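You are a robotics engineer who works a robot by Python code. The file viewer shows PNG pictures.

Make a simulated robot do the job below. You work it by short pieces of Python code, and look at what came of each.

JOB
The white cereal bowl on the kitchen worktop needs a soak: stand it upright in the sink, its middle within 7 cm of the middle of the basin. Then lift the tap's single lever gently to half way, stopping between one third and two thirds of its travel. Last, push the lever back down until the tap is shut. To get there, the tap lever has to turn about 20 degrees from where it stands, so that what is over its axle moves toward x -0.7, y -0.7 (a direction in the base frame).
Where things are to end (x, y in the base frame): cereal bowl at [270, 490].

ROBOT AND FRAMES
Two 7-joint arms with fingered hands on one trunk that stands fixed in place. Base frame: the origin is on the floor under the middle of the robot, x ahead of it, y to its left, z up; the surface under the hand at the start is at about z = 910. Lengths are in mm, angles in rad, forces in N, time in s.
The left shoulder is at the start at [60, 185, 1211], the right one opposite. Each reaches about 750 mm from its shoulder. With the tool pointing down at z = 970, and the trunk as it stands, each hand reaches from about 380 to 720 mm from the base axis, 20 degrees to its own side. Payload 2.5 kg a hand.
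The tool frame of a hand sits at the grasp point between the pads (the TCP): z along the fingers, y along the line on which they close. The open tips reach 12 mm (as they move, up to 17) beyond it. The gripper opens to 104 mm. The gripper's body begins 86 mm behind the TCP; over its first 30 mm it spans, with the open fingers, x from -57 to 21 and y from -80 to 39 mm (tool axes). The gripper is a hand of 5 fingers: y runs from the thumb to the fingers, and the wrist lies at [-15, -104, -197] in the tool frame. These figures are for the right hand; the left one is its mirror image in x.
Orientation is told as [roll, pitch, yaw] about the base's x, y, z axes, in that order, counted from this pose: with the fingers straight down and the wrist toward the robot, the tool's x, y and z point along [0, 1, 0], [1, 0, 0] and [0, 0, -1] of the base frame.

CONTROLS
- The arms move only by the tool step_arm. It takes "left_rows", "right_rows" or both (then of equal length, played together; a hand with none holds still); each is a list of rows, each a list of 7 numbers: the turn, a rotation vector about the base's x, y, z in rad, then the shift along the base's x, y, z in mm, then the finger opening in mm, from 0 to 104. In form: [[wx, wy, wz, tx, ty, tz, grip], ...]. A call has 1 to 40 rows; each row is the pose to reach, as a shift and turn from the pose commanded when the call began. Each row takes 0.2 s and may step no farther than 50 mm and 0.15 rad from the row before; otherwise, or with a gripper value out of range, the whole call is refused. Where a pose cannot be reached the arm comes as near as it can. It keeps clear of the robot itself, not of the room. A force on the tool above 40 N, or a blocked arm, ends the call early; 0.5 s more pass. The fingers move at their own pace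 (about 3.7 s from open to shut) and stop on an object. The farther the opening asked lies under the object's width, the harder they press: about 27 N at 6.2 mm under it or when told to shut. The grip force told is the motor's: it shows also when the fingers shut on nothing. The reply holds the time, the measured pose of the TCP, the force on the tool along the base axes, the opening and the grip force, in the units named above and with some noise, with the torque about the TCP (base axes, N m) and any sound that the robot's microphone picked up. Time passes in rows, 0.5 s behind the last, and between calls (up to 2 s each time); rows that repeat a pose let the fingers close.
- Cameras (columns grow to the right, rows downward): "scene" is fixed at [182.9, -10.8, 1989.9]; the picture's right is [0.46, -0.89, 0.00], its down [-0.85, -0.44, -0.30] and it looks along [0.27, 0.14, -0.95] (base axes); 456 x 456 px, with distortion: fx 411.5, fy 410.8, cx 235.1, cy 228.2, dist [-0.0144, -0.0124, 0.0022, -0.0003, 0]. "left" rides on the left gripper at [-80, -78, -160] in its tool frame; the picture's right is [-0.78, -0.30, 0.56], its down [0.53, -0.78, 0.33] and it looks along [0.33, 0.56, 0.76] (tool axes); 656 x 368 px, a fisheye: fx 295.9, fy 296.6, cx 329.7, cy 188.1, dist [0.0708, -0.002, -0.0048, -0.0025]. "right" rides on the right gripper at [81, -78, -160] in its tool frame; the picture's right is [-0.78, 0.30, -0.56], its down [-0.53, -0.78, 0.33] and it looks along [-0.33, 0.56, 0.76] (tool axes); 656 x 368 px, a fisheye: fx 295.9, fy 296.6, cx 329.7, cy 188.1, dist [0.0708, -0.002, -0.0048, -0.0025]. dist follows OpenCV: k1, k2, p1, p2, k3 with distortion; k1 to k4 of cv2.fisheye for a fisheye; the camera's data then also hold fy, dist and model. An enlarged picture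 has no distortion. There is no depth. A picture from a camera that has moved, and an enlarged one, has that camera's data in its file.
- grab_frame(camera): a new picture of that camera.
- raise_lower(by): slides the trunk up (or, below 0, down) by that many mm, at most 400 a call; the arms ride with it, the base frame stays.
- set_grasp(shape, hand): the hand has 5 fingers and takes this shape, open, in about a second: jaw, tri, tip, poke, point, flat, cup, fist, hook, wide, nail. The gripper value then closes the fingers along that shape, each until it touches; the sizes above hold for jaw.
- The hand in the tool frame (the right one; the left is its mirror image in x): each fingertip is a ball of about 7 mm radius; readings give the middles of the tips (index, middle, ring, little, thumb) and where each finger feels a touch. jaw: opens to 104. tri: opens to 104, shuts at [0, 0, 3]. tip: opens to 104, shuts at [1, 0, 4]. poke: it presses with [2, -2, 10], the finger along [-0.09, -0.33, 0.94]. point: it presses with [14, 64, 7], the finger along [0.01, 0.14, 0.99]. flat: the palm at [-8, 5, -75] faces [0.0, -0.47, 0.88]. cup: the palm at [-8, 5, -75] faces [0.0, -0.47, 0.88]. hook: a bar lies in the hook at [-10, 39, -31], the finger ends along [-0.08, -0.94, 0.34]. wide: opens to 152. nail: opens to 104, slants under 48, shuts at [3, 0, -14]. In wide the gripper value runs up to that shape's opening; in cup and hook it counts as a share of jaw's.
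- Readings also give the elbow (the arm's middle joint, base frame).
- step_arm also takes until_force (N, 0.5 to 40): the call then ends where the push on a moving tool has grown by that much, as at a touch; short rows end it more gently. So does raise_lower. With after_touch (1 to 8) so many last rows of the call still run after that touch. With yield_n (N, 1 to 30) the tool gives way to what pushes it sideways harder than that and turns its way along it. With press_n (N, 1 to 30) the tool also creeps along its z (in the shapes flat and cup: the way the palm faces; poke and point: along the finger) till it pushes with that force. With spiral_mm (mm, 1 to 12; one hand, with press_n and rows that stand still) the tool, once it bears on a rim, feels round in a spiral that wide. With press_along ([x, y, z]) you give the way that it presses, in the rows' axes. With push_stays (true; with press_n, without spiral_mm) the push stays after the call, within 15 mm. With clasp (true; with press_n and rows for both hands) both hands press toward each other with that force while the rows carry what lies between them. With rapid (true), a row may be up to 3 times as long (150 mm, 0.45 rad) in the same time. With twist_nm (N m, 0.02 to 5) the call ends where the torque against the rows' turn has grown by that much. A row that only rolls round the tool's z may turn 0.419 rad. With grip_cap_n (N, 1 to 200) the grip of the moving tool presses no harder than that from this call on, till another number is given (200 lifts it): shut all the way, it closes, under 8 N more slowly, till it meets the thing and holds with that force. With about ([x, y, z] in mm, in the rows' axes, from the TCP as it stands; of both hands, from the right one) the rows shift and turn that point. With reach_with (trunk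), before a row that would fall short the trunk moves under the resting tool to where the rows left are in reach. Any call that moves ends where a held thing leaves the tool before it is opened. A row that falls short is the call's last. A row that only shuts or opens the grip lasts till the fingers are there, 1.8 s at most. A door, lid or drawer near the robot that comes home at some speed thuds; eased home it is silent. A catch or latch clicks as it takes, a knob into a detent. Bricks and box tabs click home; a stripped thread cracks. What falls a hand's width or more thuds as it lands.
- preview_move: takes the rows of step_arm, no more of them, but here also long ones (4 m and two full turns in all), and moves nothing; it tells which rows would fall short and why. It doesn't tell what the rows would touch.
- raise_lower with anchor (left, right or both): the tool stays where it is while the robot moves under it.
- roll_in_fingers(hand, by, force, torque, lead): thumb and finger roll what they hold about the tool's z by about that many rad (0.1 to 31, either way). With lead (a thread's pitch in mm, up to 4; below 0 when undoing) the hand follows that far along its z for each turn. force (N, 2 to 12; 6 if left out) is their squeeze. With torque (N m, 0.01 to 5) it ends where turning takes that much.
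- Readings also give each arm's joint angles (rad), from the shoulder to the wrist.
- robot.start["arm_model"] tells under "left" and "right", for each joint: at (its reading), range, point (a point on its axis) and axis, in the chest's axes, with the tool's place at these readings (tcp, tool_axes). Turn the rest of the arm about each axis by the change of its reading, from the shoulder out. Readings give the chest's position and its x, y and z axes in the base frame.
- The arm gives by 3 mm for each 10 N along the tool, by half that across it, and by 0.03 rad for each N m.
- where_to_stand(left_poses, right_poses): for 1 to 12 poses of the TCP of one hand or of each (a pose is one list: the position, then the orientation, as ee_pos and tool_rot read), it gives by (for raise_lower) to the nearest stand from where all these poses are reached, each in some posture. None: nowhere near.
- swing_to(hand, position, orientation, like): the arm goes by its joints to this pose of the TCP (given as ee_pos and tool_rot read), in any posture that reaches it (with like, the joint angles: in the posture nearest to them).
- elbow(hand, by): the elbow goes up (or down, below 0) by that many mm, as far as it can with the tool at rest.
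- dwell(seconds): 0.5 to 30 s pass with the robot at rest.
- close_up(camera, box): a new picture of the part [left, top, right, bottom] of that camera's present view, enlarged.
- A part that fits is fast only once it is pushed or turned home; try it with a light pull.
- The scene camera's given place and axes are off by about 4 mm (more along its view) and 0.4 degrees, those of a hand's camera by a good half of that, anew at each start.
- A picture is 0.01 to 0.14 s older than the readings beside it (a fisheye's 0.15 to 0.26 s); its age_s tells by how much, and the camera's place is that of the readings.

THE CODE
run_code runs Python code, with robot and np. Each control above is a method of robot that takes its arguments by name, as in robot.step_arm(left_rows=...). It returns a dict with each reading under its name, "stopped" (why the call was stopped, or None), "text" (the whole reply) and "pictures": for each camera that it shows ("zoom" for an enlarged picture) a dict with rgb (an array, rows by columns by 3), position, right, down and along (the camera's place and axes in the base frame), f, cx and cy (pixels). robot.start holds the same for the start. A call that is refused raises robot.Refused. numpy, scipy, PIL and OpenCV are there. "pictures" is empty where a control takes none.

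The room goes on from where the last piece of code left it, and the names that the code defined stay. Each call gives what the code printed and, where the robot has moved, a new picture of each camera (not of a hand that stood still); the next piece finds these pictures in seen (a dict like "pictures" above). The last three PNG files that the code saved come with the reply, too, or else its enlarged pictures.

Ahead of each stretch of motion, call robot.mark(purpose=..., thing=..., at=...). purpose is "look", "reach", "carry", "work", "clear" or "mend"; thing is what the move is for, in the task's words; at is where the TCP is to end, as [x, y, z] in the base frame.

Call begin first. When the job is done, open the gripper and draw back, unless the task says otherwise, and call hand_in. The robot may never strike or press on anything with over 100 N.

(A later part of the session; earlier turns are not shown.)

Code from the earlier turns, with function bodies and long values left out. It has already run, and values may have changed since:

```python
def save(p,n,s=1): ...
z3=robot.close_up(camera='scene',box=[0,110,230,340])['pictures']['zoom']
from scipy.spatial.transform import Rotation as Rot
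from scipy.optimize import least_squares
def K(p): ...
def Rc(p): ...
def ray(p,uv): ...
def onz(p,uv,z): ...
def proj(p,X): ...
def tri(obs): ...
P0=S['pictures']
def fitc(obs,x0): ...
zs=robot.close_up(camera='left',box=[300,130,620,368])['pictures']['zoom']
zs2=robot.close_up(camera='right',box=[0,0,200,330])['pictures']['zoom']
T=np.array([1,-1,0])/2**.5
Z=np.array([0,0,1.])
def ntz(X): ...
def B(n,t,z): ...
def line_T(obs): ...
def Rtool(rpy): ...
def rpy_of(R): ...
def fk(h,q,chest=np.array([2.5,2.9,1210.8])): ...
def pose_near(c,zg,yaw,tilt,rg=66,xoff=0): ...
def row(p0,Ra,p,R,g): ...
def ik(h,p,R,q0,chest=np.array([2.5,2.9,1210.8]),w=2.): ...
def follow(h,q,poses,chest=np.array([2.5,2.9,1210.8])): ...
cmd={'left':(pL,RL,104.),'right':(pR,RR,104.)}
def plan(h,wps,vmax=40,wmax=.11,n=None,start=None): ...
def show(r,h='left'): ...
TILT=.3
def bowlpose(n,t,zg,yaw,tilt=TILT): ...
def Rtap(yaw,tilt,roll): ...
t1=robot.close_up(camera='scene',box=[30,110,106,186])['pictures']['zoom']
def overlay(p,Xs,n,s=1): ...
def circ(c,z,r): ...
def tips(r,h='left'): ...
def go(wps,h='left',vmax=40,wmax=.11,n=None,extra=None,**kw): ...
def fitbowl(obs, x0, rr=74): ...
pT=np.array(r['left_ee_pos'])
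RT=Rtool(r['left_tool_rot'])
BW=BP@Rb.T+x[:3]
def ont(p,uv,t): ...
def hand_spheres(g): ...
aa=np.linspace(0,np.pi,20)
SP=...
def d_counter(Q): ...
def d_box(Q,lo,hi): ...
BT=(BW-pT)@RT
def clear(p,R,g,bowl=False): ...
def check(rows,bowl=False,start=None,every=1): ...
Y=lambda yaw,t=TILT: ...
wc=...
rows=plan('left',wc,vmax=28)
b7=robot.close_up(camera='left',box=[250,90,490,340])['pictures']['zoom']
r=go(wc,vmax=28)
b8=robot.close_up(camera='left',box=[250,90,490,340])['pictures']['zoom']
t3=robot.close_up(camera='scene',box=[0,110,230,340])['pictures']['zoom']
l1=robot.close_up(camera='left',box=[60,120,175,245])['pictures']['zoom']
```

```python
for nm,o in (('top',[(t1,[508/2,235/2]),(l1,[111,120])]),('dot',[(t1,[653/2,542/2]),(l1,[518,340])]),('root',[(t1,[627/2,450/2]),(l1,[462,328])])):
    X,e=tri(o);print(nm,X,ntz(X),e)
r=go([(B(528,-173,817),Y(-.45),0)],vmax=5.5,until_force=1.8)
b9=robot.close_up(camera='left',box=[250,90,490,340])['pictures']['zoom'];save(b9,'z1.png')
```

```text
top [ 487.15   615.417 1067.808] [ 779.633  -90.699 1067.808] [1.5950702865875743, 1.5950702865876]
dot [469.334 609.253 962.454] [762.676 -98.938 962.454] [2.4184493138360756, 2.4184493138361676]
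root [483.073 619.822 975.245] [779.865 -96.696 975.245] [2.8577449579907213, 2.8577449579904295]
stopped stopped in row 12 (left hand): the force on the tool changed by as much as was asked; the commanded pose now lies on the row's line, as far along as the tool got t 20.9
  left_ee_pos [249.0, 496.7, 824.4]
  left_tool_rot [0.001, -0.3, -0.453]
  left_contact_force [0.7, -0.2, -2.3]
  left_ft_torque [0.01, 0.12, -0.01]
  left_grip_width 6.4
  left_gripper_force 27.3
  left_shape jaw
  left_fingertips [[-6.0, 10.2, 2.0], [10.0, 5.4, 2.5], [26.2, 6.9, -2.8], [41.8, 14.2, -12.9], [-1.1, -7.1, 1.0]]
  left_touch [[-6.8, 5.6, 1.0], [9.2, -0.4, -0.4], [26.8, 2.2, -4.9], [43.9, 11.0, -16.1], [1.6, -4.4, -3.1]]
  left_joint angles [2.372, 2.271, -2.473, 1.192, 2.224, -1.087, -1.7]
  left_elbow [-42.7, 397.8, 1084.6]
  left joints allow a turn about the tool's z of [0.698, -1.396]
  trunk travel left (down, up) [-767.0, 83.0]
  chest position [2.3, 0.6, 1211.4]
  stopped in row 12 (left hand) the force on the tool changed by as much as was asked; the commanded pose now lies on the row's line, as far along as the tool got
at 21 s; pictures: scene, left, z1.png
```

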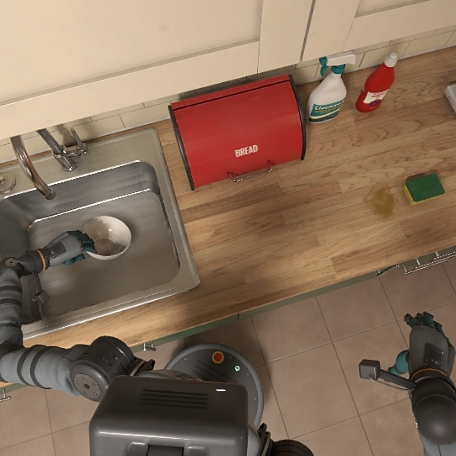

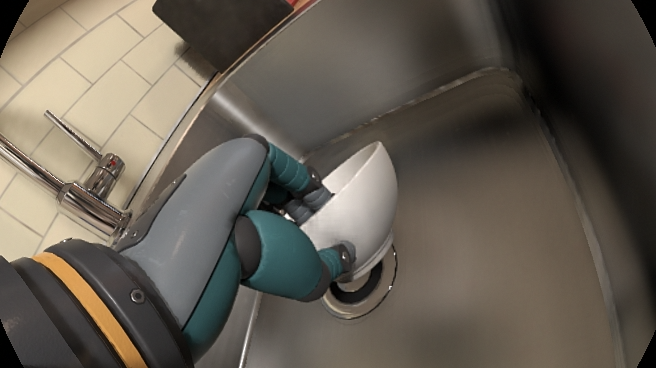

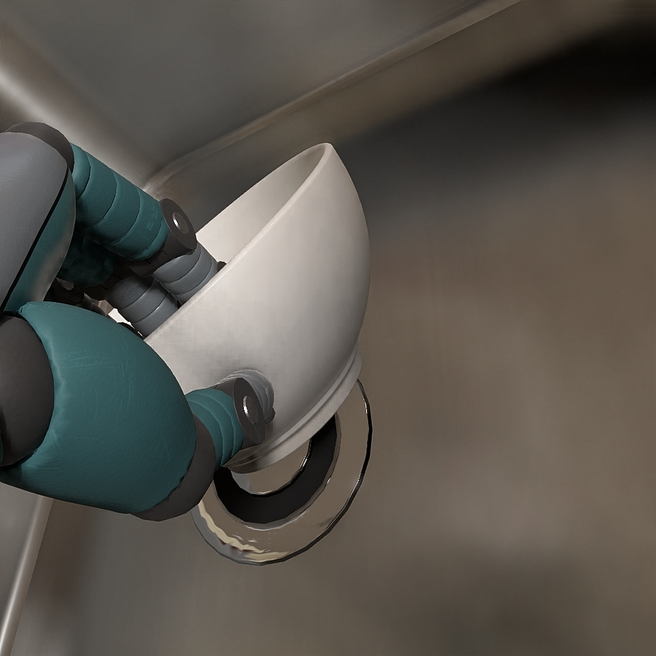

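```python
p0,Ra,_=cmd['left'];dd=np.array([np.cos(-.25),np.sin(-.25),0]);E=p0+62*dd-83*Z;rad=np.hypot(62,83)
a0=np.arctan2(83,62);a1=np.arcsin(47.5/rad)
wp=[(E-rad*np.cos(a)*dd+rad*np.sin(a)*Z,Y(-.45,.3-.06*s),0) for s in(.25,.5,.75,1) for a in[a0+(a1-a0)*s]]
rows=plan('left',wp,vmax=5.5);check(rows,every=4);pv=robot.preview_move(left_rows=rows)['text'];print(pv,wp[-1][0])
if pv.startswith('every'):
    r=go(wp,vmax=5.5,until_force=12)
b9=robot.close_up(camera='left',box=[250,90,490,340])['pictures']['zoom'];save(b9,'z1.png')
t3=robot.close_up(camera='scene',box=[0,170,160,330])['pictures']['zoom'];save(t3,'z2.png',2)
```

```text
[ 522. -184.  816.] {'spout': 174, 'counter': 40, 'bread': 305, 'wall': 250}
[ 515. -195.  800.] {'spout': 191, 'counter': 29, 'bread': 319, 'wall': 257}
[ 512. -201.  789.] {'spout': 202, 'counter': 24, 'bread': 328, 'wall': 260}
every row is in reach
left fingertips at the last pose, as now bent (base frame): [[226.0, 492.0, 788.0], [229.0, 508.0, 787.0], [236.0, 524.0, 793.0], [247.0, 535.0, 805.0], [213.0, 504.0, 786.0]] [219.866 504.139 788.9  ]
stopped None t 23.6
  left_ee_pos [220.2, 504.3, 790.4]
  left_tool_rot [0.002, -0.252, -0.447]
  left_contact_force [-1.6, 2.0, 2.5]
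  left_ft_torque [-0.12, -0.27, 0.12]
  left_grip_width 5.9
  left_gripper_force 27.3
  left_shape jaw
  left_fingertips [[-6.0, 10.2, 2.0], [10.2, 6.5, 2.6], [27.2, 5.5, -4.2], [42.2, 12.6, -13.6], [0.3, -9.6, 1.2]]
  left_touch [[-7.1, 6.1, 3.9], [9.0, 2.6, 5.8], [26.9, 1.4, -3.9], [44.3, 6.4, -14.2], [1.0, -6.7, -4.0]]
  left_joint angles [2.454, 2.325, -2.492, 1.065, 2.131, -1.145, -1.778]
  left_elbow [-35.0, 393.2, 1067.2]
  left joints allow a turn about the tool's z of [0.698, -0.873]
  trunk travel left (down, up) [-767.0, 83.0]
  chest position [1.1, 1.3, 1212.0]
at 24 s; pictures: scene, left, z1.png, z2.png
```

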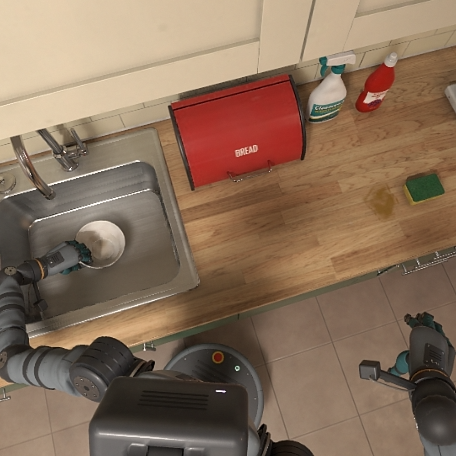

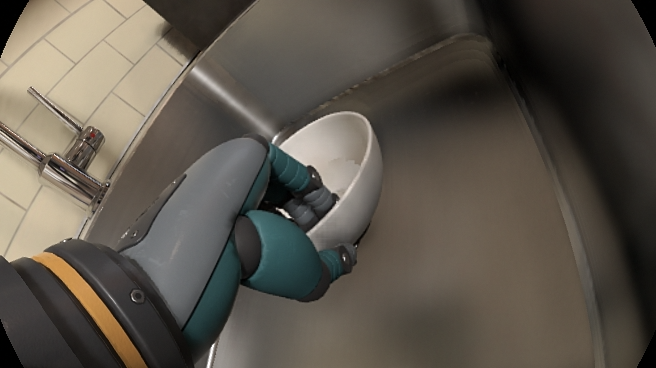

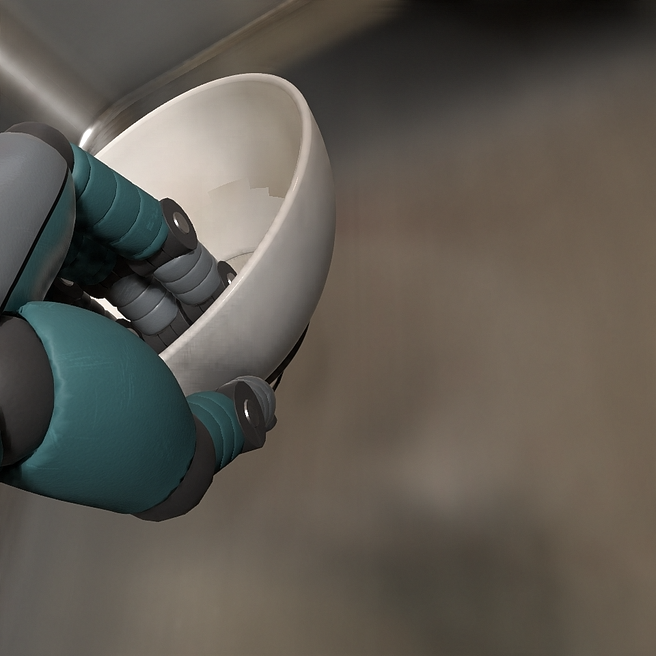

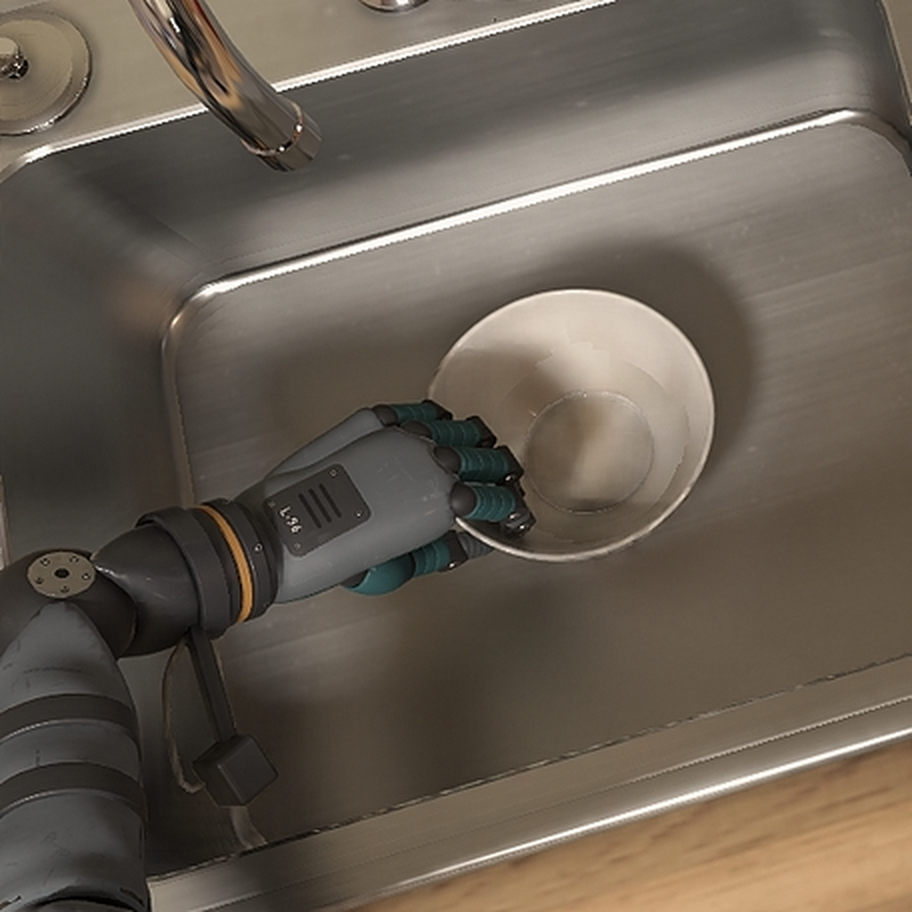

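```python
o=[(b9,[[95,150],[140,115],[195,86],[245,73],[285,80],[305,105],[307,150],[293,205],[262,260],[220,310],[165,358]],0,74),
   (t3,np.array([[435,375],[470,325],[520,297],[575,289],[640,304],[692,345],[715,415],[698,480],[655,530],[590,559],[520,556],[470,535]])/2,0,74)]
x,e=fitbowl(o,[280,485,808,0.01,0.01]);print(x,e,np.degrees(np.linalg.norm(x[3:])))
l2=robot.close_up(camera='left',box=[10,75,125,205])['pictures']['zoom'];save(l2,'z1.png')
Rt=Rtap(np.pi/4,0.15,0.6);print(ntz(Rt.T))
pt=B(780,-92,1050)
print(clear(pt,Rt,45))
p0,Ra,_=cmd['left']
wt=[(p0-Ra[:,2]*30+15*Z,Ra,42),(B(515,-165,885),Y(-.35,.22),45),(B(560,-60,965),Y(0.05,.2),45),(B(660,5,1050),Rtap(.55,.15,.35),45),(pt-Rt[:,2]*65,Rt,45)]
st=(p0,Ra,40)
rows=plan('left',wt,vmax=34,start=st);print(len(rows));check(rows,every=2);print(robot.preview_move(left_rows=rows+[row(p0,Ra,pt,Rt,45)])['text'])
```

```text
[283.897 493.868 815.892   0.133   0.047] [3.1 1.2 0.6 2.6 4.  3.3 1.5 1.5 1.3 0.7 0.  0.9 2.6 2.1 0.8 0.2 0.5 0.4 1.6 1.8 1.6 1.6 0.5] 8.101304879011925
[[-0.    -0.825  0.565]
 [ 0.989  0.084  0.123]
 [ 0.149 -0.558 -0.816]]
{'spout': np.float64(26.389154431216724), 'counter': np.float64(120.91336596095675), 'bread': np.float64(68.72500202694978), 'wall': np.float64(2.298554868329461)}
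21
[ 511. -204.  798.] {'spout': 196, 'counter': 26, 'bread': 317, 'wall': 257}
[ 510. -206.  841.] {'spout': 165, 'counter': 51, 'bread': 312, 'wall': 258}
[ 516. -162.  888.] {'spout': 106, 'counter': 94, 'bread': 265, 'wall': 250}
[ 531. -111.  927.] {'spout': 58, 'counter': 134, 'bread': 214, 'wall': 232}
[556. -65. 960.] {'spout': 37, 'counter': 112, 'bread': 170, 'wall': 207}
[588. -35. 991.] {'spout': 46, 'counter': 106, 'bread': 144, 'wall': 177}
[ 623.  -11. 1019.] {'spout': 83, 'counter': 113, 'bread': 114, 'wall': 147}
[ 655.    4. 1045.] {'spout': 119, 'counter': 130, 'bread': 63, 'wall': 120}
[ 692.   -3. 1071.] {'spout': 116, 'counter': 146, 'bread': 48, 'wall': 87}
[ 745.  -36. 1093.] {'spout': 74, 'counter': 165, 'bread': 60, 'wall': 37}
[ 770.  -56. 1103.] {'spout': 56, 'counter': 174, 'bread': 69, 'wall': 12}
every row is in reach
left fingertips at the last pose, as now bent (base frame): [[496.0, 619.0, 1046.0], [484.0, 625.0, 1054.0], [476.0, 632.0, 1069.0], [475.0, 639.0, 1087.0], [479.0, 609.0, 1047.0]]
at 24 s; pictures: scene, z1.png
```

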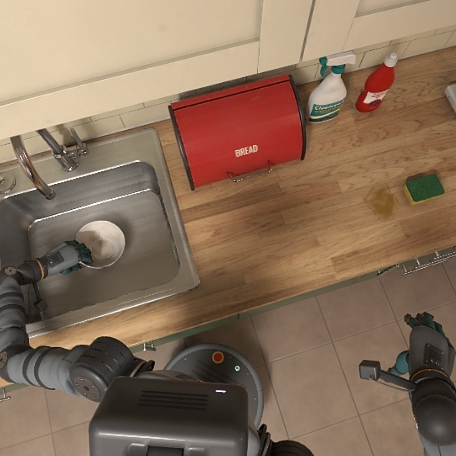

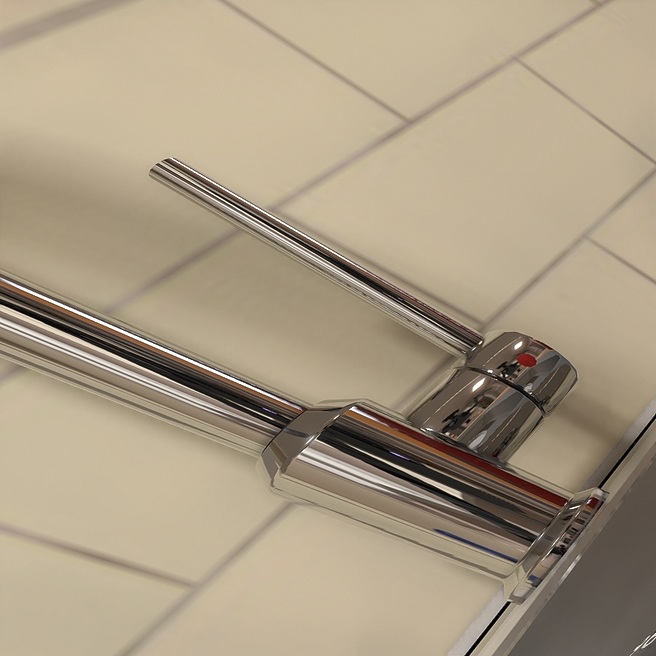

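```python
print('wall foot',ntz(onz(t1,np.array([[800,330],[100,550]])/2,911)),ntz(onz(t1,np.array([[800,305],[100,522]])/2,917)))
for o in ([(t1,[440/2,228/2]),(l1,[187,135]),(l2,[268,212])],[(t1,[748/2,140/2]),(l2,[412,121])]):
    X,e=tri(o);print('tile',ntz(X),e)
for nm,o in (('top',[(t1,[508/2,235/2]),(l1,[111,120]),(l2,[161,166])]),('dot',[(t1,[653/2,542/2]),(l1,[518,340]),(l2,[526,360])])):
    X,e=tri(o);print(nm,X,ntz(X),e)
Rt=Rtap(np.pi/4,0.25,0.7);print(ntz(Rt.T));pt=B(780,-92,1052);print(clear(pt,Rt,38))
wt=[(p0-Ra[:,2]*30+15*Z,Ra,40),(B(508,-160,885),Y(-.35,.22),40),(B(550,-50,960),Y(0.05,.22),40),(B(655,0,1050),Rtap(.55,.22,.4),40),(pt-Rt[:,2]*55,Rt,40)]
rows=plan('left',wt,vmax=34,start=st);print(len(rows));check(rows,every=2);print(robot.preview_move(left_rows=rows+[row(p0,Ra,pt,Rt,45)])['text'])
```

```text
wall foot [[ 843.89   -66.37   911.   ]
 [ 835.399 -243.701  911.   ]] [[ 846.818  -63.808  917.   ]
 [ 839.074 -240.348  917.   ]]
tile [ 784.807  -90.559 1054.104] [19.59184890260223, 9.73163491316513, 12.090023659278248]
tile [ 787.943  -27.151 1051.961] [15.925968335215325, 15.925968335215309]
top [ 487.398  614.794 1067.646] [ 779.368  -90.083 1067.646] [2.268754070103751, 0.9338417603481461, 1.3568902499513382]
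dot [469.733 608.587 961.94 ] [762.488 -98.185 961.94 ] [3.323954124334609, 1.5188742425980744, 1.8099573763893106]
[[-0.    -0.765  0.644]
 [ 0.969  0.159  0.189]
 [ 0.247 -0.624 -0.741]]
{'spout': np.float64(28.279175113115976), 'counter': np.float64(121.85695509345919), 'bread': np.float64(65.47167892790385), 'wall': np.float64(7.392088001357706)}
21
[ 511. -204.  799.] {'spout': 196, 'counter': 26, 'bread': 317, 'wall': 257}
[ 509. -206.  841.] {'spout': 165, 'counter': 51, 'bread': 313, 'wall': 259}
[ 508. -158.  887.] {'spout': 110, 'counter': 90, 'bread': 264, 'wall': 258}
[ 522. -104.  923.] {'spout': 68, 'counter': 126, 'bread': 210, 'wall': 243}
[546. -55. 955.] {'spout': 51, 'counter': 102, 'bread': 162, 'wall': 219}
[577. -28. 986.] {'spout': 53, 'counter': 99, 'bread': 138, 'wall': 191}
[ 612.  -10. 1016.] {'spout': 80, 'counter': 112, 'bread': 120, 'wall': 161}
[ 646.   -1. 1043.] {'spout': 111, 'counter': 132, 'bread': 71, 'wall': 132}
[ 686.   -8. 1066.] {'spout': 119, 'counter': 144, 'bread': 37, 'wall': 97}
[ 740.  -39. 1085.] {'spout': 76, 'counter': 155, 'bread': 40, 'wall': 46}
[ 766.  -58. 1093.] {'spout': 58, 'counter': 162, 'bread': 46, 'wall': 20}
every row is in reach
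left fingertips at the last pose, as now bent (base frame): [[496.0, 619.0, 1048.0], [485.0, 625.0, 1057.0], [477.0, 630.0, 1074.0], [476.0, 635.0, 1092.0], [478.0, 610.0, 1049.0]]
at 24 s; pictures: scene
```

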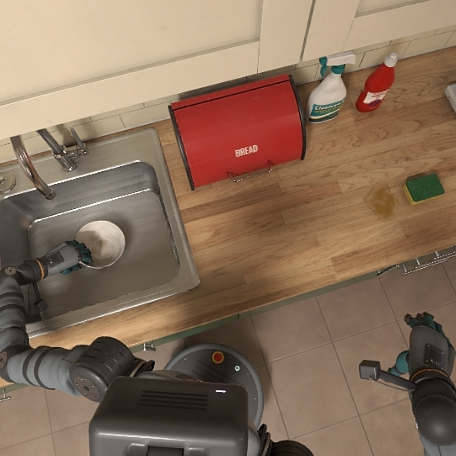

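```python
robot.mark(purpose='clear',thing='white cereal bowl',at=wt[0][0].tolist())
up=p0-Ra[:,2]*35+22*Z
rows=[[0]*6+[g] for g in(8,12,17,22,28,34,40)]+plan('left',[(up,Ra,40)],vmax=20,start=(p0,Ra,40))
r=robot.step_arm(left_rows=rows);show(r);cmd['left']=(up,Ra,40)
b10=robot.close_up(camera='left',box=[250,90,490,340])['pictures']['zoom'];save(b10,'z1.png')
t4=robot.close_up(camera='scene',box=[0,170,160,330])['pictures']['zoom'];save(t4,'z2.png',2)
print(ntz(ont(P0['scene'],[[169,106],[180,150]],160)))
```

```text
stopped None t 28.5
  left_ee_pos [212.4, 504.0, 844.0]
  left_tool_rot [-0.002, -0.239, -0.446]
  left_contact_force [-0.7, 0.5, -0.2]
  left_ft_torque [0.0, 0.02, 0.04]
  left_grip_width 38.1
  left_gripper_force 0.0
  left_shape jaw
  left_fingertips [[-6.3, 27.1, 4.0], [10.7, 26.4, 3.9], [27.5, 27.9, -0.6], [41.8, 30.1, -12.3], [0.1, -27.9, 2.8]]
  left_joint angles [2.241, 2.32, -2.3, 1.283, 2.136, -1.147, -1.621]
  left_elbow [-65.4, 392.4, 1092.8]
  left joints allow a turn about the tool's z of [1.222, -0.873]
  trunk travel left (down, up) [-767.0, 83.0]
  chest position [1.5, 1.4, 1211.9]
[[ 735.797  160.    1119.899]
 [ 775.474  160.     825.63 ]]
at 29 s; pictures: scene, left, z1.png, z2.png
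```

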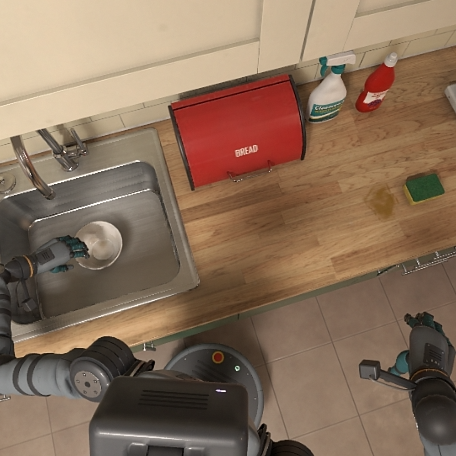

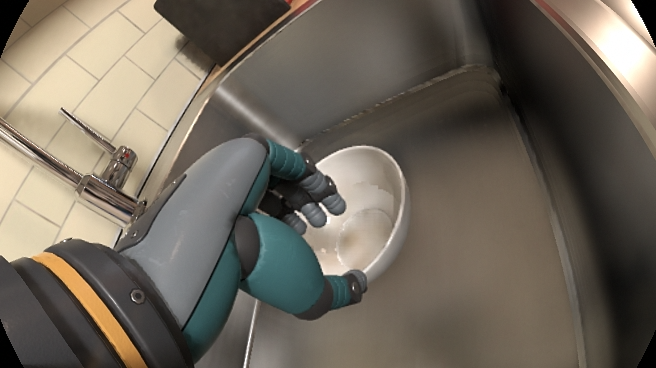

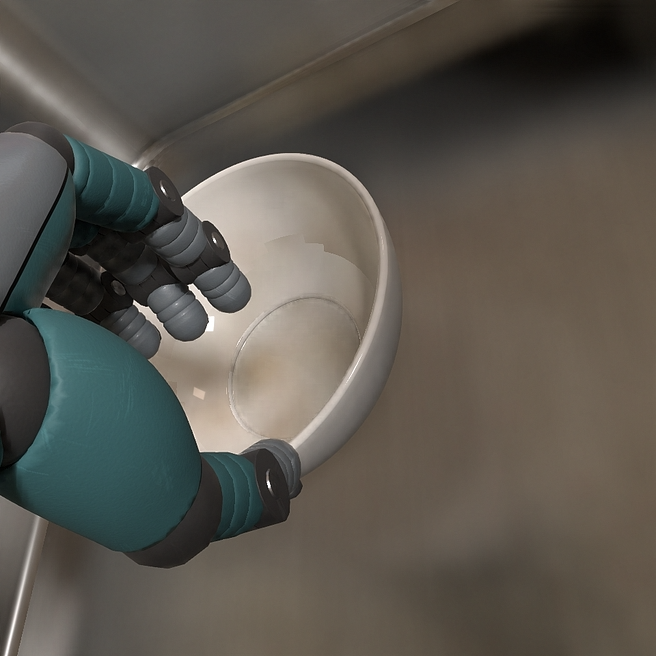

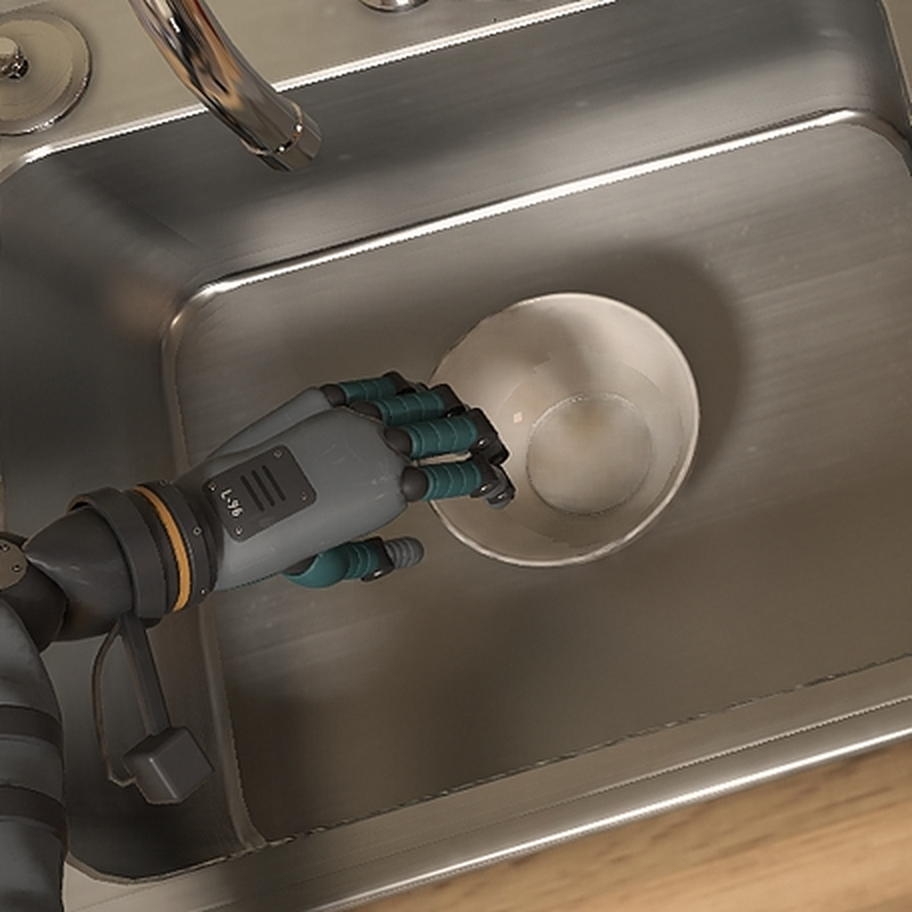

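```python
o=[(b10,[[185,195],[235,165],[290,153],[335,164],[370,197],[388,250],[385,310],[362,365],[330,415],[300,450]],0,74),
   (t4,np.array([[436,362],[480,317],[560,293],[630,308],[680,352],[700,420],[685,485],[640,540],[560,567],[490,555],[440,515]])/2,0,74)]
x,e=fitbowl(o,[280,485,808,0.01,0.01]);print(x,e,np.degrees(np.linalg.norm(x[3:])))
pre=pt-Rt[:,2]*55
wt=[(B(508,-150,890),Y(-.33,.22),40),(B(550,-50,960),Y(0.05,.22),40),(B(650,-25,1050),Rtap(.55,.22,.4),40),(pre,Rt,40)]
rows=plan('left',wt,vmax=34);check(rows,every=2);pv=robot.preview_move(left_rows=rows)['text'];print(pv)
if pv.startswith('every') and np.linalg.norm(x[:2]-[270,490])<35:
    robot.mark(purpose='reach',thing='tap lever',at=pt.tolist())
    r=go(wt,vmax=34)
    P5=r['pictures']
    l3=robot.close_up(camera='left',box=[270,150,470,340])['pictures']['zoom'];save(l3,'z1.png')
    t5=robot.close_up(camera='scene',box=[40,105,130,195])['pictures']['zoom'];save(t5,'z2.png',2)
```

```text
[278.402 497.968 814.008   0.075  -0.067] [4.2 0.4 2.8 3.7 3.  2.  1.6 0.4 0.6 1.4 2.2 2.4 0.9 0.3 0.1 0.9 1.5 1.3 2.8 2.1 0.9] 5.75681971341389
[ 508. -201.  851.] {'spout': 156, 'counter': 58, 'bread': 308, 'wall': 260}
[ 506. -164.  879.] {'spout': 118, 'counter': 82, 'bread': 271, 'wall': 260}
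[ 519. -111.  916.] {'spout': 74, 'counter': 118, 'bread': 217, 'wall': 246}
[542. -60. 950.] {'spout': 52, 'counter': 105, 'bread': 166, 'wall': 222}
[569. -36. 982.] {'spout': 47, 'counter': 102, 'bread': 145, 'wall': 197}
[ 600.  -27. 1013.] {'spout': 60, 'counter': 119, 'bread': 138, 'wall': 172}
[ 636.  -25. 1041.] {'spout': 83, 'counter': 137, 'bread': 96, 'wall': 142}
[ 680.  -29. 1065.] {'spout': 103, 'counter': 143, 'bread': 54, 'wall': 103}
[ 737.  -47. 1085.] {'spout': 69, 'counter': 155, 'bread': 46, 'wall': 48}
[ 766.  -58. 1093.] {'spout': 58, 'counter': 162, 'bread': 46, 'wall': 20}
every row is in reach
left fingertips at the last pose, as now bent (base frame): [[524.0, 595.0, 1091.0], [515.0, 604.0, 1102.0], [508.0, 610.0, 1115.0], [505.0, 612.0, 1135.0], [478.0, 566.0, 1085.0]]
stopped None t 32.7
  left_ee_pos [498.9, 582.1, 1094.0]
  left_tool_rot [0.711, -0.193, 0.626]
  left_contact_force [-0.1, 0.3, -0.8]
  left_ft_torque [-0.03, 0.0, -0.01]
  left_grip_width 38.1
  left_gripper_force 0.0
  left_shape jaw
  left_fingertips [[-6.3, 27.1, 4.0], [10.7, 26.4, 3.9], [26.8, 27.7, 0.4], [41.8, 30.1, -12.3], [0.1, -27.9, 2.8]]
  left_joint angles [1.894, 1.066, -2.014, 1.204, 0.693, -1.337, 0.733]
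  left_elbow [201.2, 412.1, 1248.5]
  left joints allow a turn about the tool's z of [1.047, -1.047]
  trunk travel left (down, up) [-767.0, 83.0]
  chest position [3.6, 0.2, 1212.6]
at 33 s; pictures: scene, left, z1.png, z2.png
```

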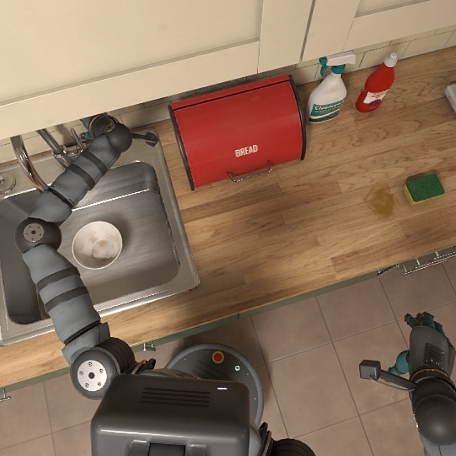

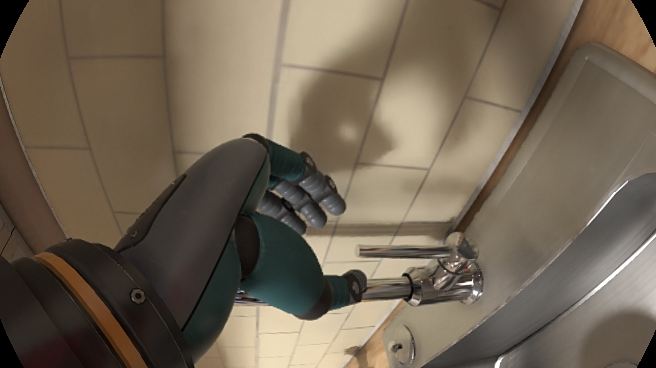

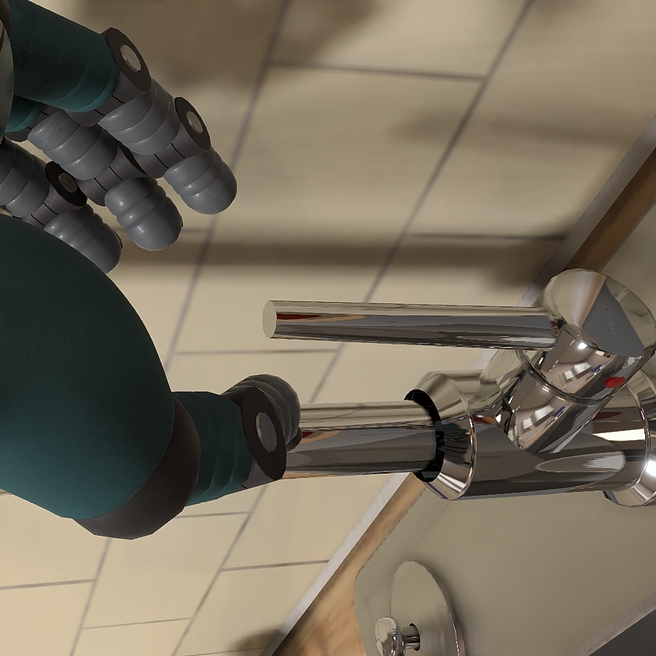

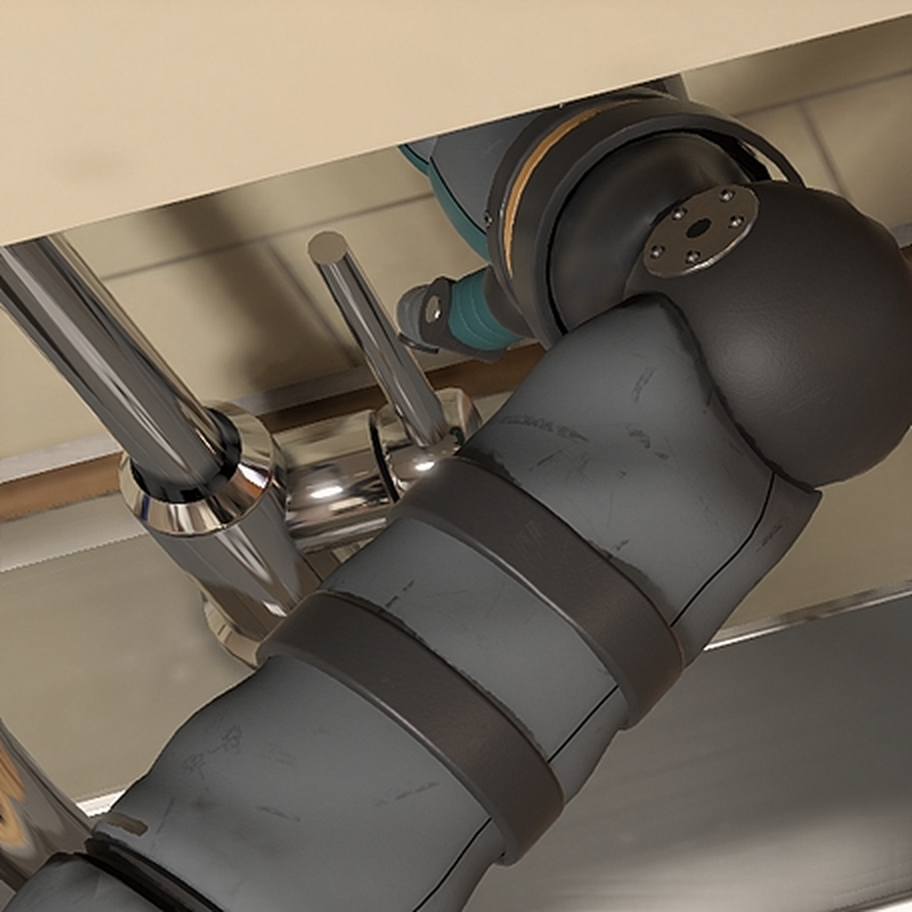

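```python
for nm,o in (('top',[(t1,[508/2,235/2]),(l1,[111,120]),(l2,[161,166]),(l3,[269,319])]),('top hand only',[(l1,[111,120]),(l2,[161,166]),(l3,[269,319])]),('top now',[(t5,[327/2,247/2]),(l3,[269,319])]),
             ('dot',[(t1,[653/2,542/2]),(l1,[518,340]),(l2,[526,360]),(l3,[615,382])]),('root',[(t1,[627/2,450/2]),(l1,[462,328]),(l2,[476,350]),(l3,[553,329])]),('thumb',[(t5,[423/2,312/2]),(l3,[266,408])])):
    X,e=tri(o);print(nm,ntz(X),np.round(e,1))
print(ntz(tips(r)))
print('cap centre',ntz(ont(l3,[603,313],-87)))
overlay(l3,np.vstack([tips(r),[pt,B(780,-90,1068),B(780,-97,975)]]),'z1.png');overlay(t5,np.vstack([tips(r),[pt,B(780,-90,1068)]]),'z2.png',2)
t6=robot.close_up(camera='scene',box=[57,205,137,285])['pictures']['zoom'];save(t6,'z3.png',2)
```

```text
top [ 779.285  -90.007 1067.086] [2.6 0.7 1.2 1.4]
top hand only [ 778.598  -89.183 1066.724] [0.5 0.4 0.7]
top now [ 782.916  -93.711 1064.197] [0.8 0.8]
dot [762.698 -97.968 961.71 ] [3.5 1.4 1.6 0.6]
root [779.354 -95.812 975.478] [3.7 2.2 1.3 1.2]
thumb [ 743.775  -70.147 1081.254] [2. 2.]
[[ 791.651  -52.257 1092.188]
 [ 790.892  -65.359 1103.017]
 [ 791.233  -75.346 1116.18 ]
 [ 790.371  -78.602 1135.692]
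 [ 738.039  -64.994 1086.631]]
cap centre [779.232 -87.    961.997]
at 33 s; pictures: z1.png, z2.png, z3.png
```

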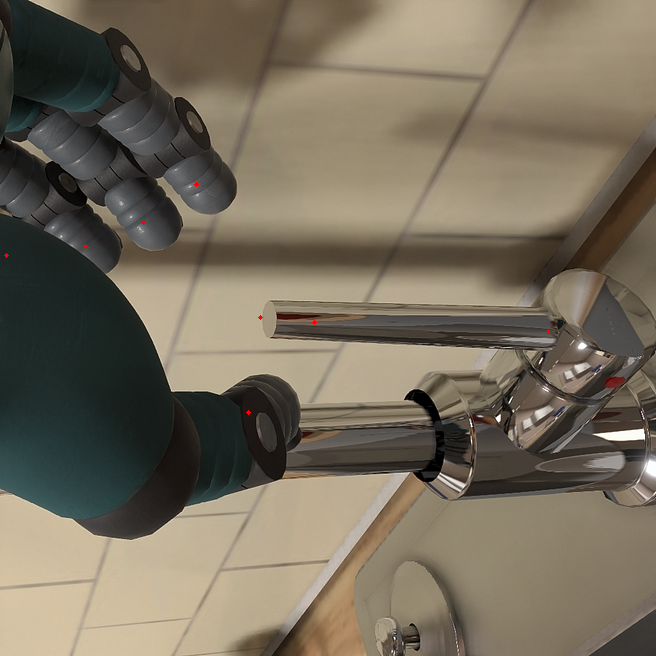

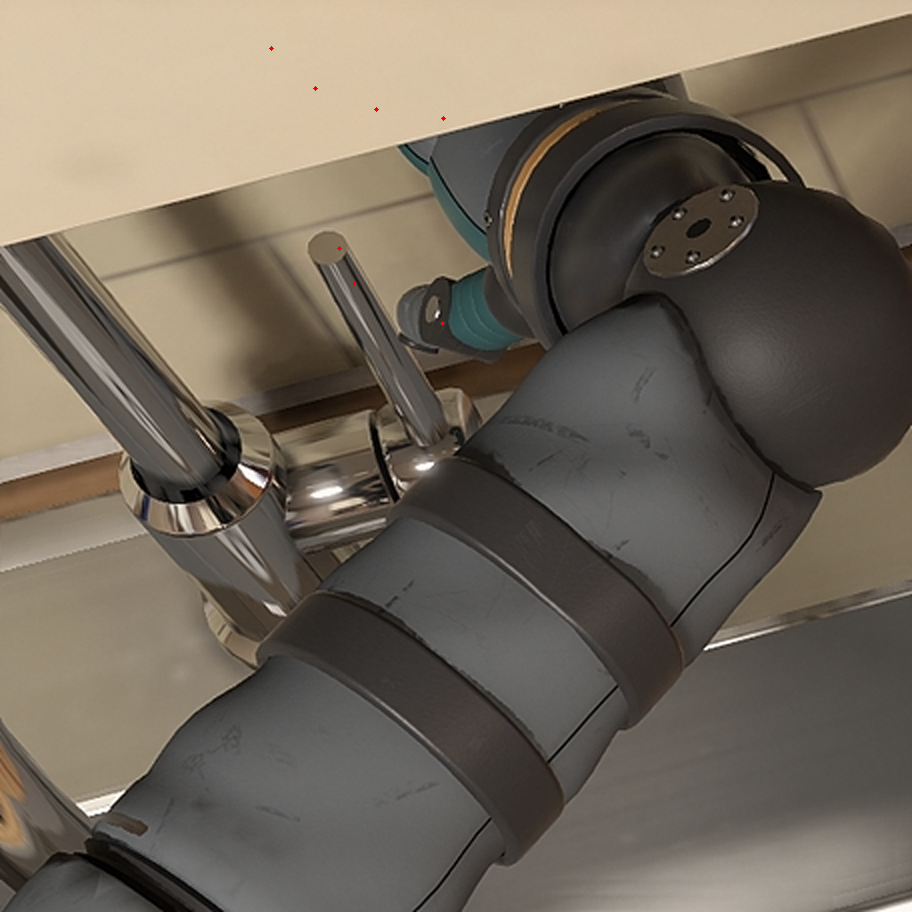

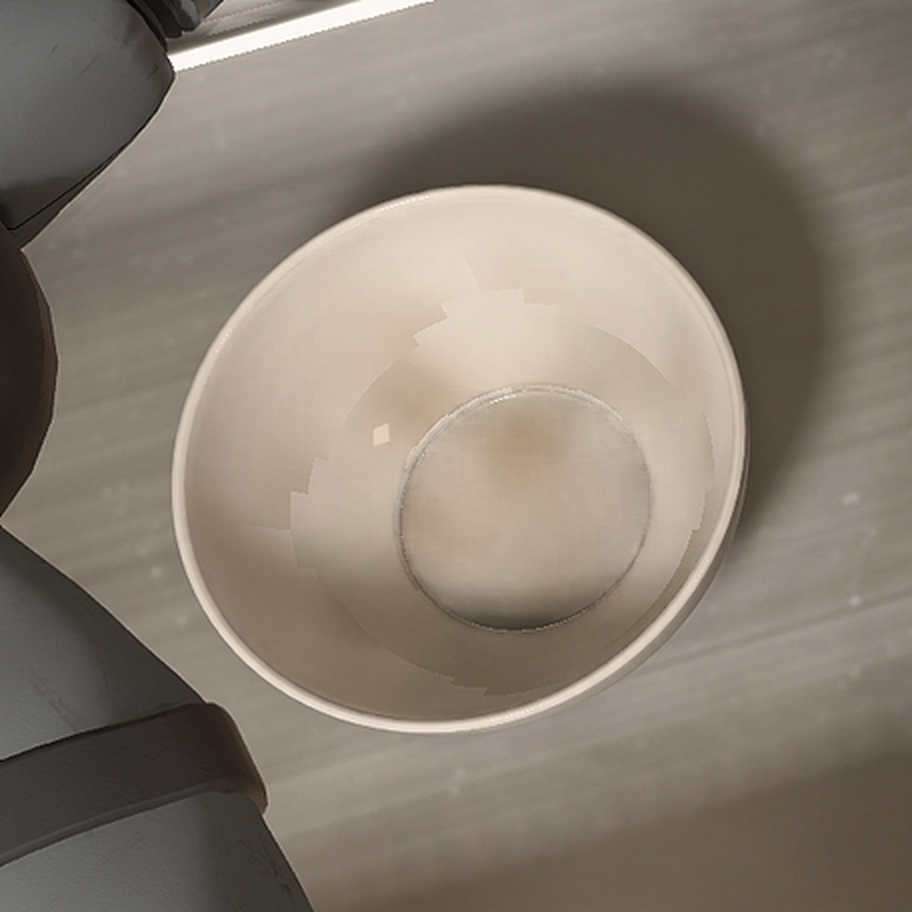

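```python
def cfit(P):
    s=least_squares(lambda x:np.linalg.norm(P[:,:2]-x[:2],axis=1)-x[2],[*P[:,:2].mean(0),50]);return s.x,np.abs(s.fun).max()
print('rim',cfit(onz(t6,np.array([[172,490],[215,340],[320,235],[480,184],[620,220],[715,315],[747,430],[715,565],[620,670],[450,733],[300,700],[205,610]])/2,809)))
print('floor',cfit(onz(t6,np.array([[398,520],[430,430],[530,386],[615,412],[653,495],[620,585],[520,631],[435,602]])/2,752.5)))
pt=B(778.5,-89,1049)
robot.mark(purpose='reach',thing='tap lever',at=pt.tolist())
r=go([(pt,Rt,32)],vmax=12,extra=[0],grip_cap_n=14)
print(ntz(r['left_ee_pos']))
l4=robot.close_up(camera='left',box=[280,150,520,350])['pictures']['zoom'];save(l4,'z1.png')
t7=robot.close_up(camera='scene',box=[40,105,130,195])['pictures']['zoom'];save(t7,'z2.png',2)
```

```text
rim (array([280.329, 502.67 ,  74.759]), np.float64(0.8158164333962645))
floor (array([280.816, 503.17 ,  35.003]), np.float64(0.8620187093213545))
stopped None t 37.4
  left_ee_pos [486.5, 611.8, 1049.2]
  left_tool_rot [0.709, -0.193, 0.624]
  left_contact_force [1.0, -0.7, -2.0]
  left_ft_torque [-0.05, -0.03, -0.02]
  left_grip_width 4.5
  left_gripper_force 10.1
  left_shape jaw
  left_fingertips [[-5.8, 10.0, 3.8], [10.6, 9.6, 4.9], [27.2, 3.7, 0.0], [43.1, 5.1, -12.0], [-1.1, -9.5, 2.5]]
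  left_touch [[-3.8, 7.0, 4.7], [7.9, 6.8, 1.5], None, None, [-1.0, -4.5, 4.0]]
  left_joint angles [1.791, 1.124, -2.021, 1.173, 0.651, -1.213, 0.787]
  left_elbow [192.0, 421.6, 1235.7]
  left joints allow a turn about the tool's z of [1.047, -0.873]
  trunk travel left (down, up) [-767.0, 83.0]
  chest position [5.0, 1.2, 1211.3]
[ 776.615  -88.6   1049.2  ]
at 37 s; pictures: scene, left, z1.png, z2.png
```

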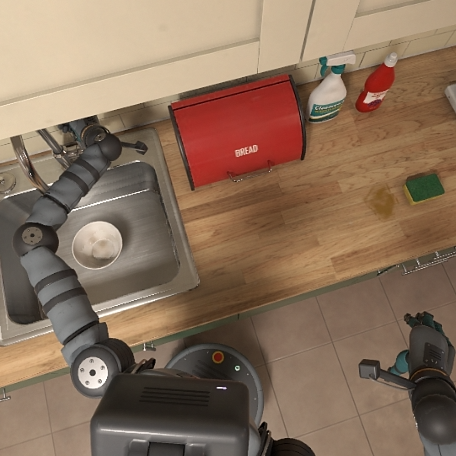

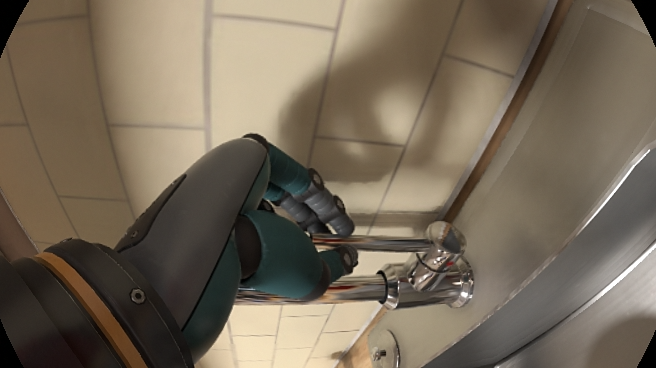

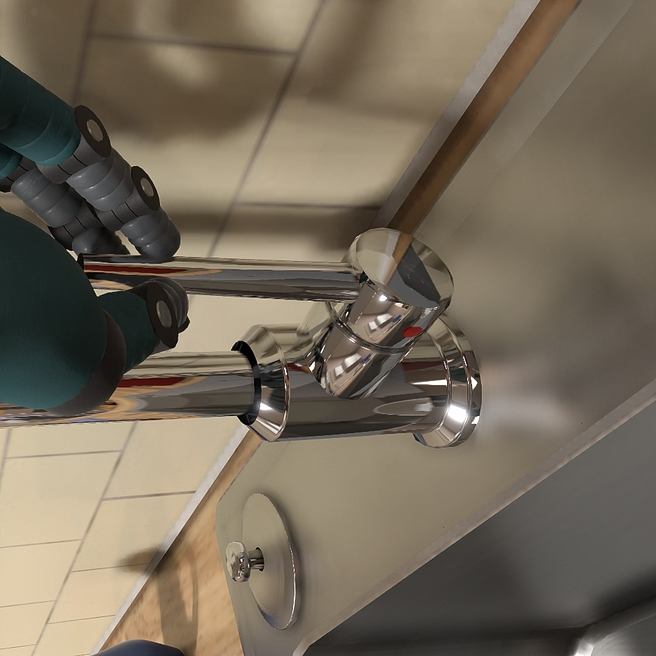

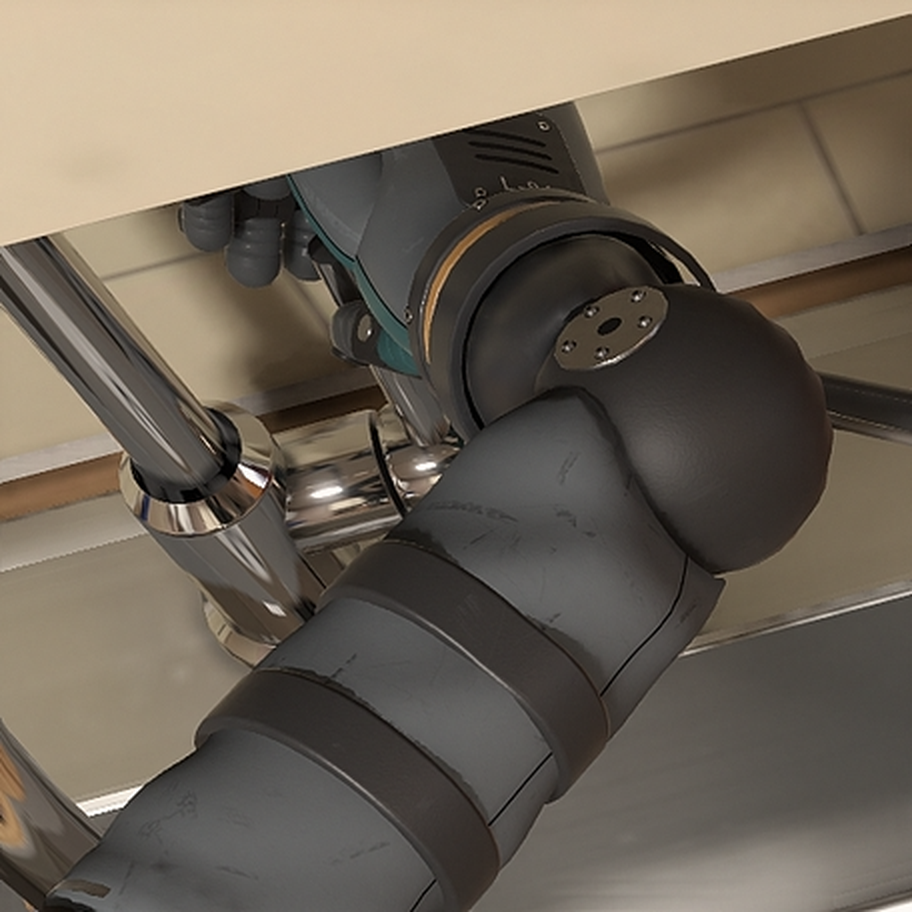

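```python
AX=B(778.5,-97,961)
def lev(deg):
    Q=Rot.from_rotvec(T*np.radians(deg)).as_matrix();return AX+Q@(pt-AX),Q@Rt
wl=[(*lev(a),0) for a in(5,10,15,20.5)]
rows=plan('left',wl,n=12);check(rows,every=4);pv=robot.preview_move(left_rows=rows)['text'];print(pv)
if pv.startswith('every'):
    robot.mark(purpose='work',thing='tap lever',at=wl[-1][0].tolist())
    r=go(wl,n=12,until_force=20)
    print(ntz(r['left_ee_pos']))
    l5=robot.close_up(camera='left',box=[280,150,520,350])['pictures']['zoom'];save(l5,'z1.png')
    t8=robot.close_up(camera='scene',box=[0,110,180,290])['pictures']['zoom'];save(t8,'z2.png',2)
```

```text
[ 769.  -89. 1049.] {'spout': 25, 'counter': 120, 'bread': 62, 'wall': 31}
[ 756.  -89. 1046.] {'spout': 31, 'counter': 118, 'bread': 62, 'wall': 47}
[ 748.  -89. 1043.] {'spout': 37, 'counter': 110, 'bread': 62, 'wall': 58}
every row is in reach
left fingertips at the last pose, as now bent (base frame): [[476.0, 595.0, 1043.0], [464.0, 601.0, 1053.0], [449.0, 601.0, 1062.0], [440.0, 599.0, 1080.0], [459.0, 586.0, 1036.0]]
stopped None t 40.3
  left_ee_pos [465.8, 591.0, 1042.9]
  left_tool_rot [0.775, -0.544, 0.605]
  left_contact_force [2.8, 3.9, 0.5]
  left_ft_torque [-0.07, 0.02, -0.03]
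  left_grip_width 4.5
  left_gripper_force 13.8
  left_shape jaw
  left_fingertips [[-5.8, 10.0, 3.8], [11.0, 11.1, 4.2], [27.2, 3.7, 0.0], [43.1, 5.1, -12.0], [-0.3, -7.5, 2.0]]
  left_touch [[-4.7, 6.9, 5.2], [8.3, 8.4, 2.2], None, None, [0.0, -3.3, 4.1]]
  left_joint angles [1.745, 1.239, -2.138, 1.553, 0.199, -1.431, 1.306]
  left_elbow [161.0, 438.1, 1219.4]
  left joints allow a turn about the tool's z of [2.094, -1.396]
  trunk travel left (down, up) [-767.0, 83.0]
  chest position [4.7, 2.3, 1211.0]
[ 747.27  -88.53 1042.9 ]
at 41 s; pictures: scene, left, z1.png, z2.png
```

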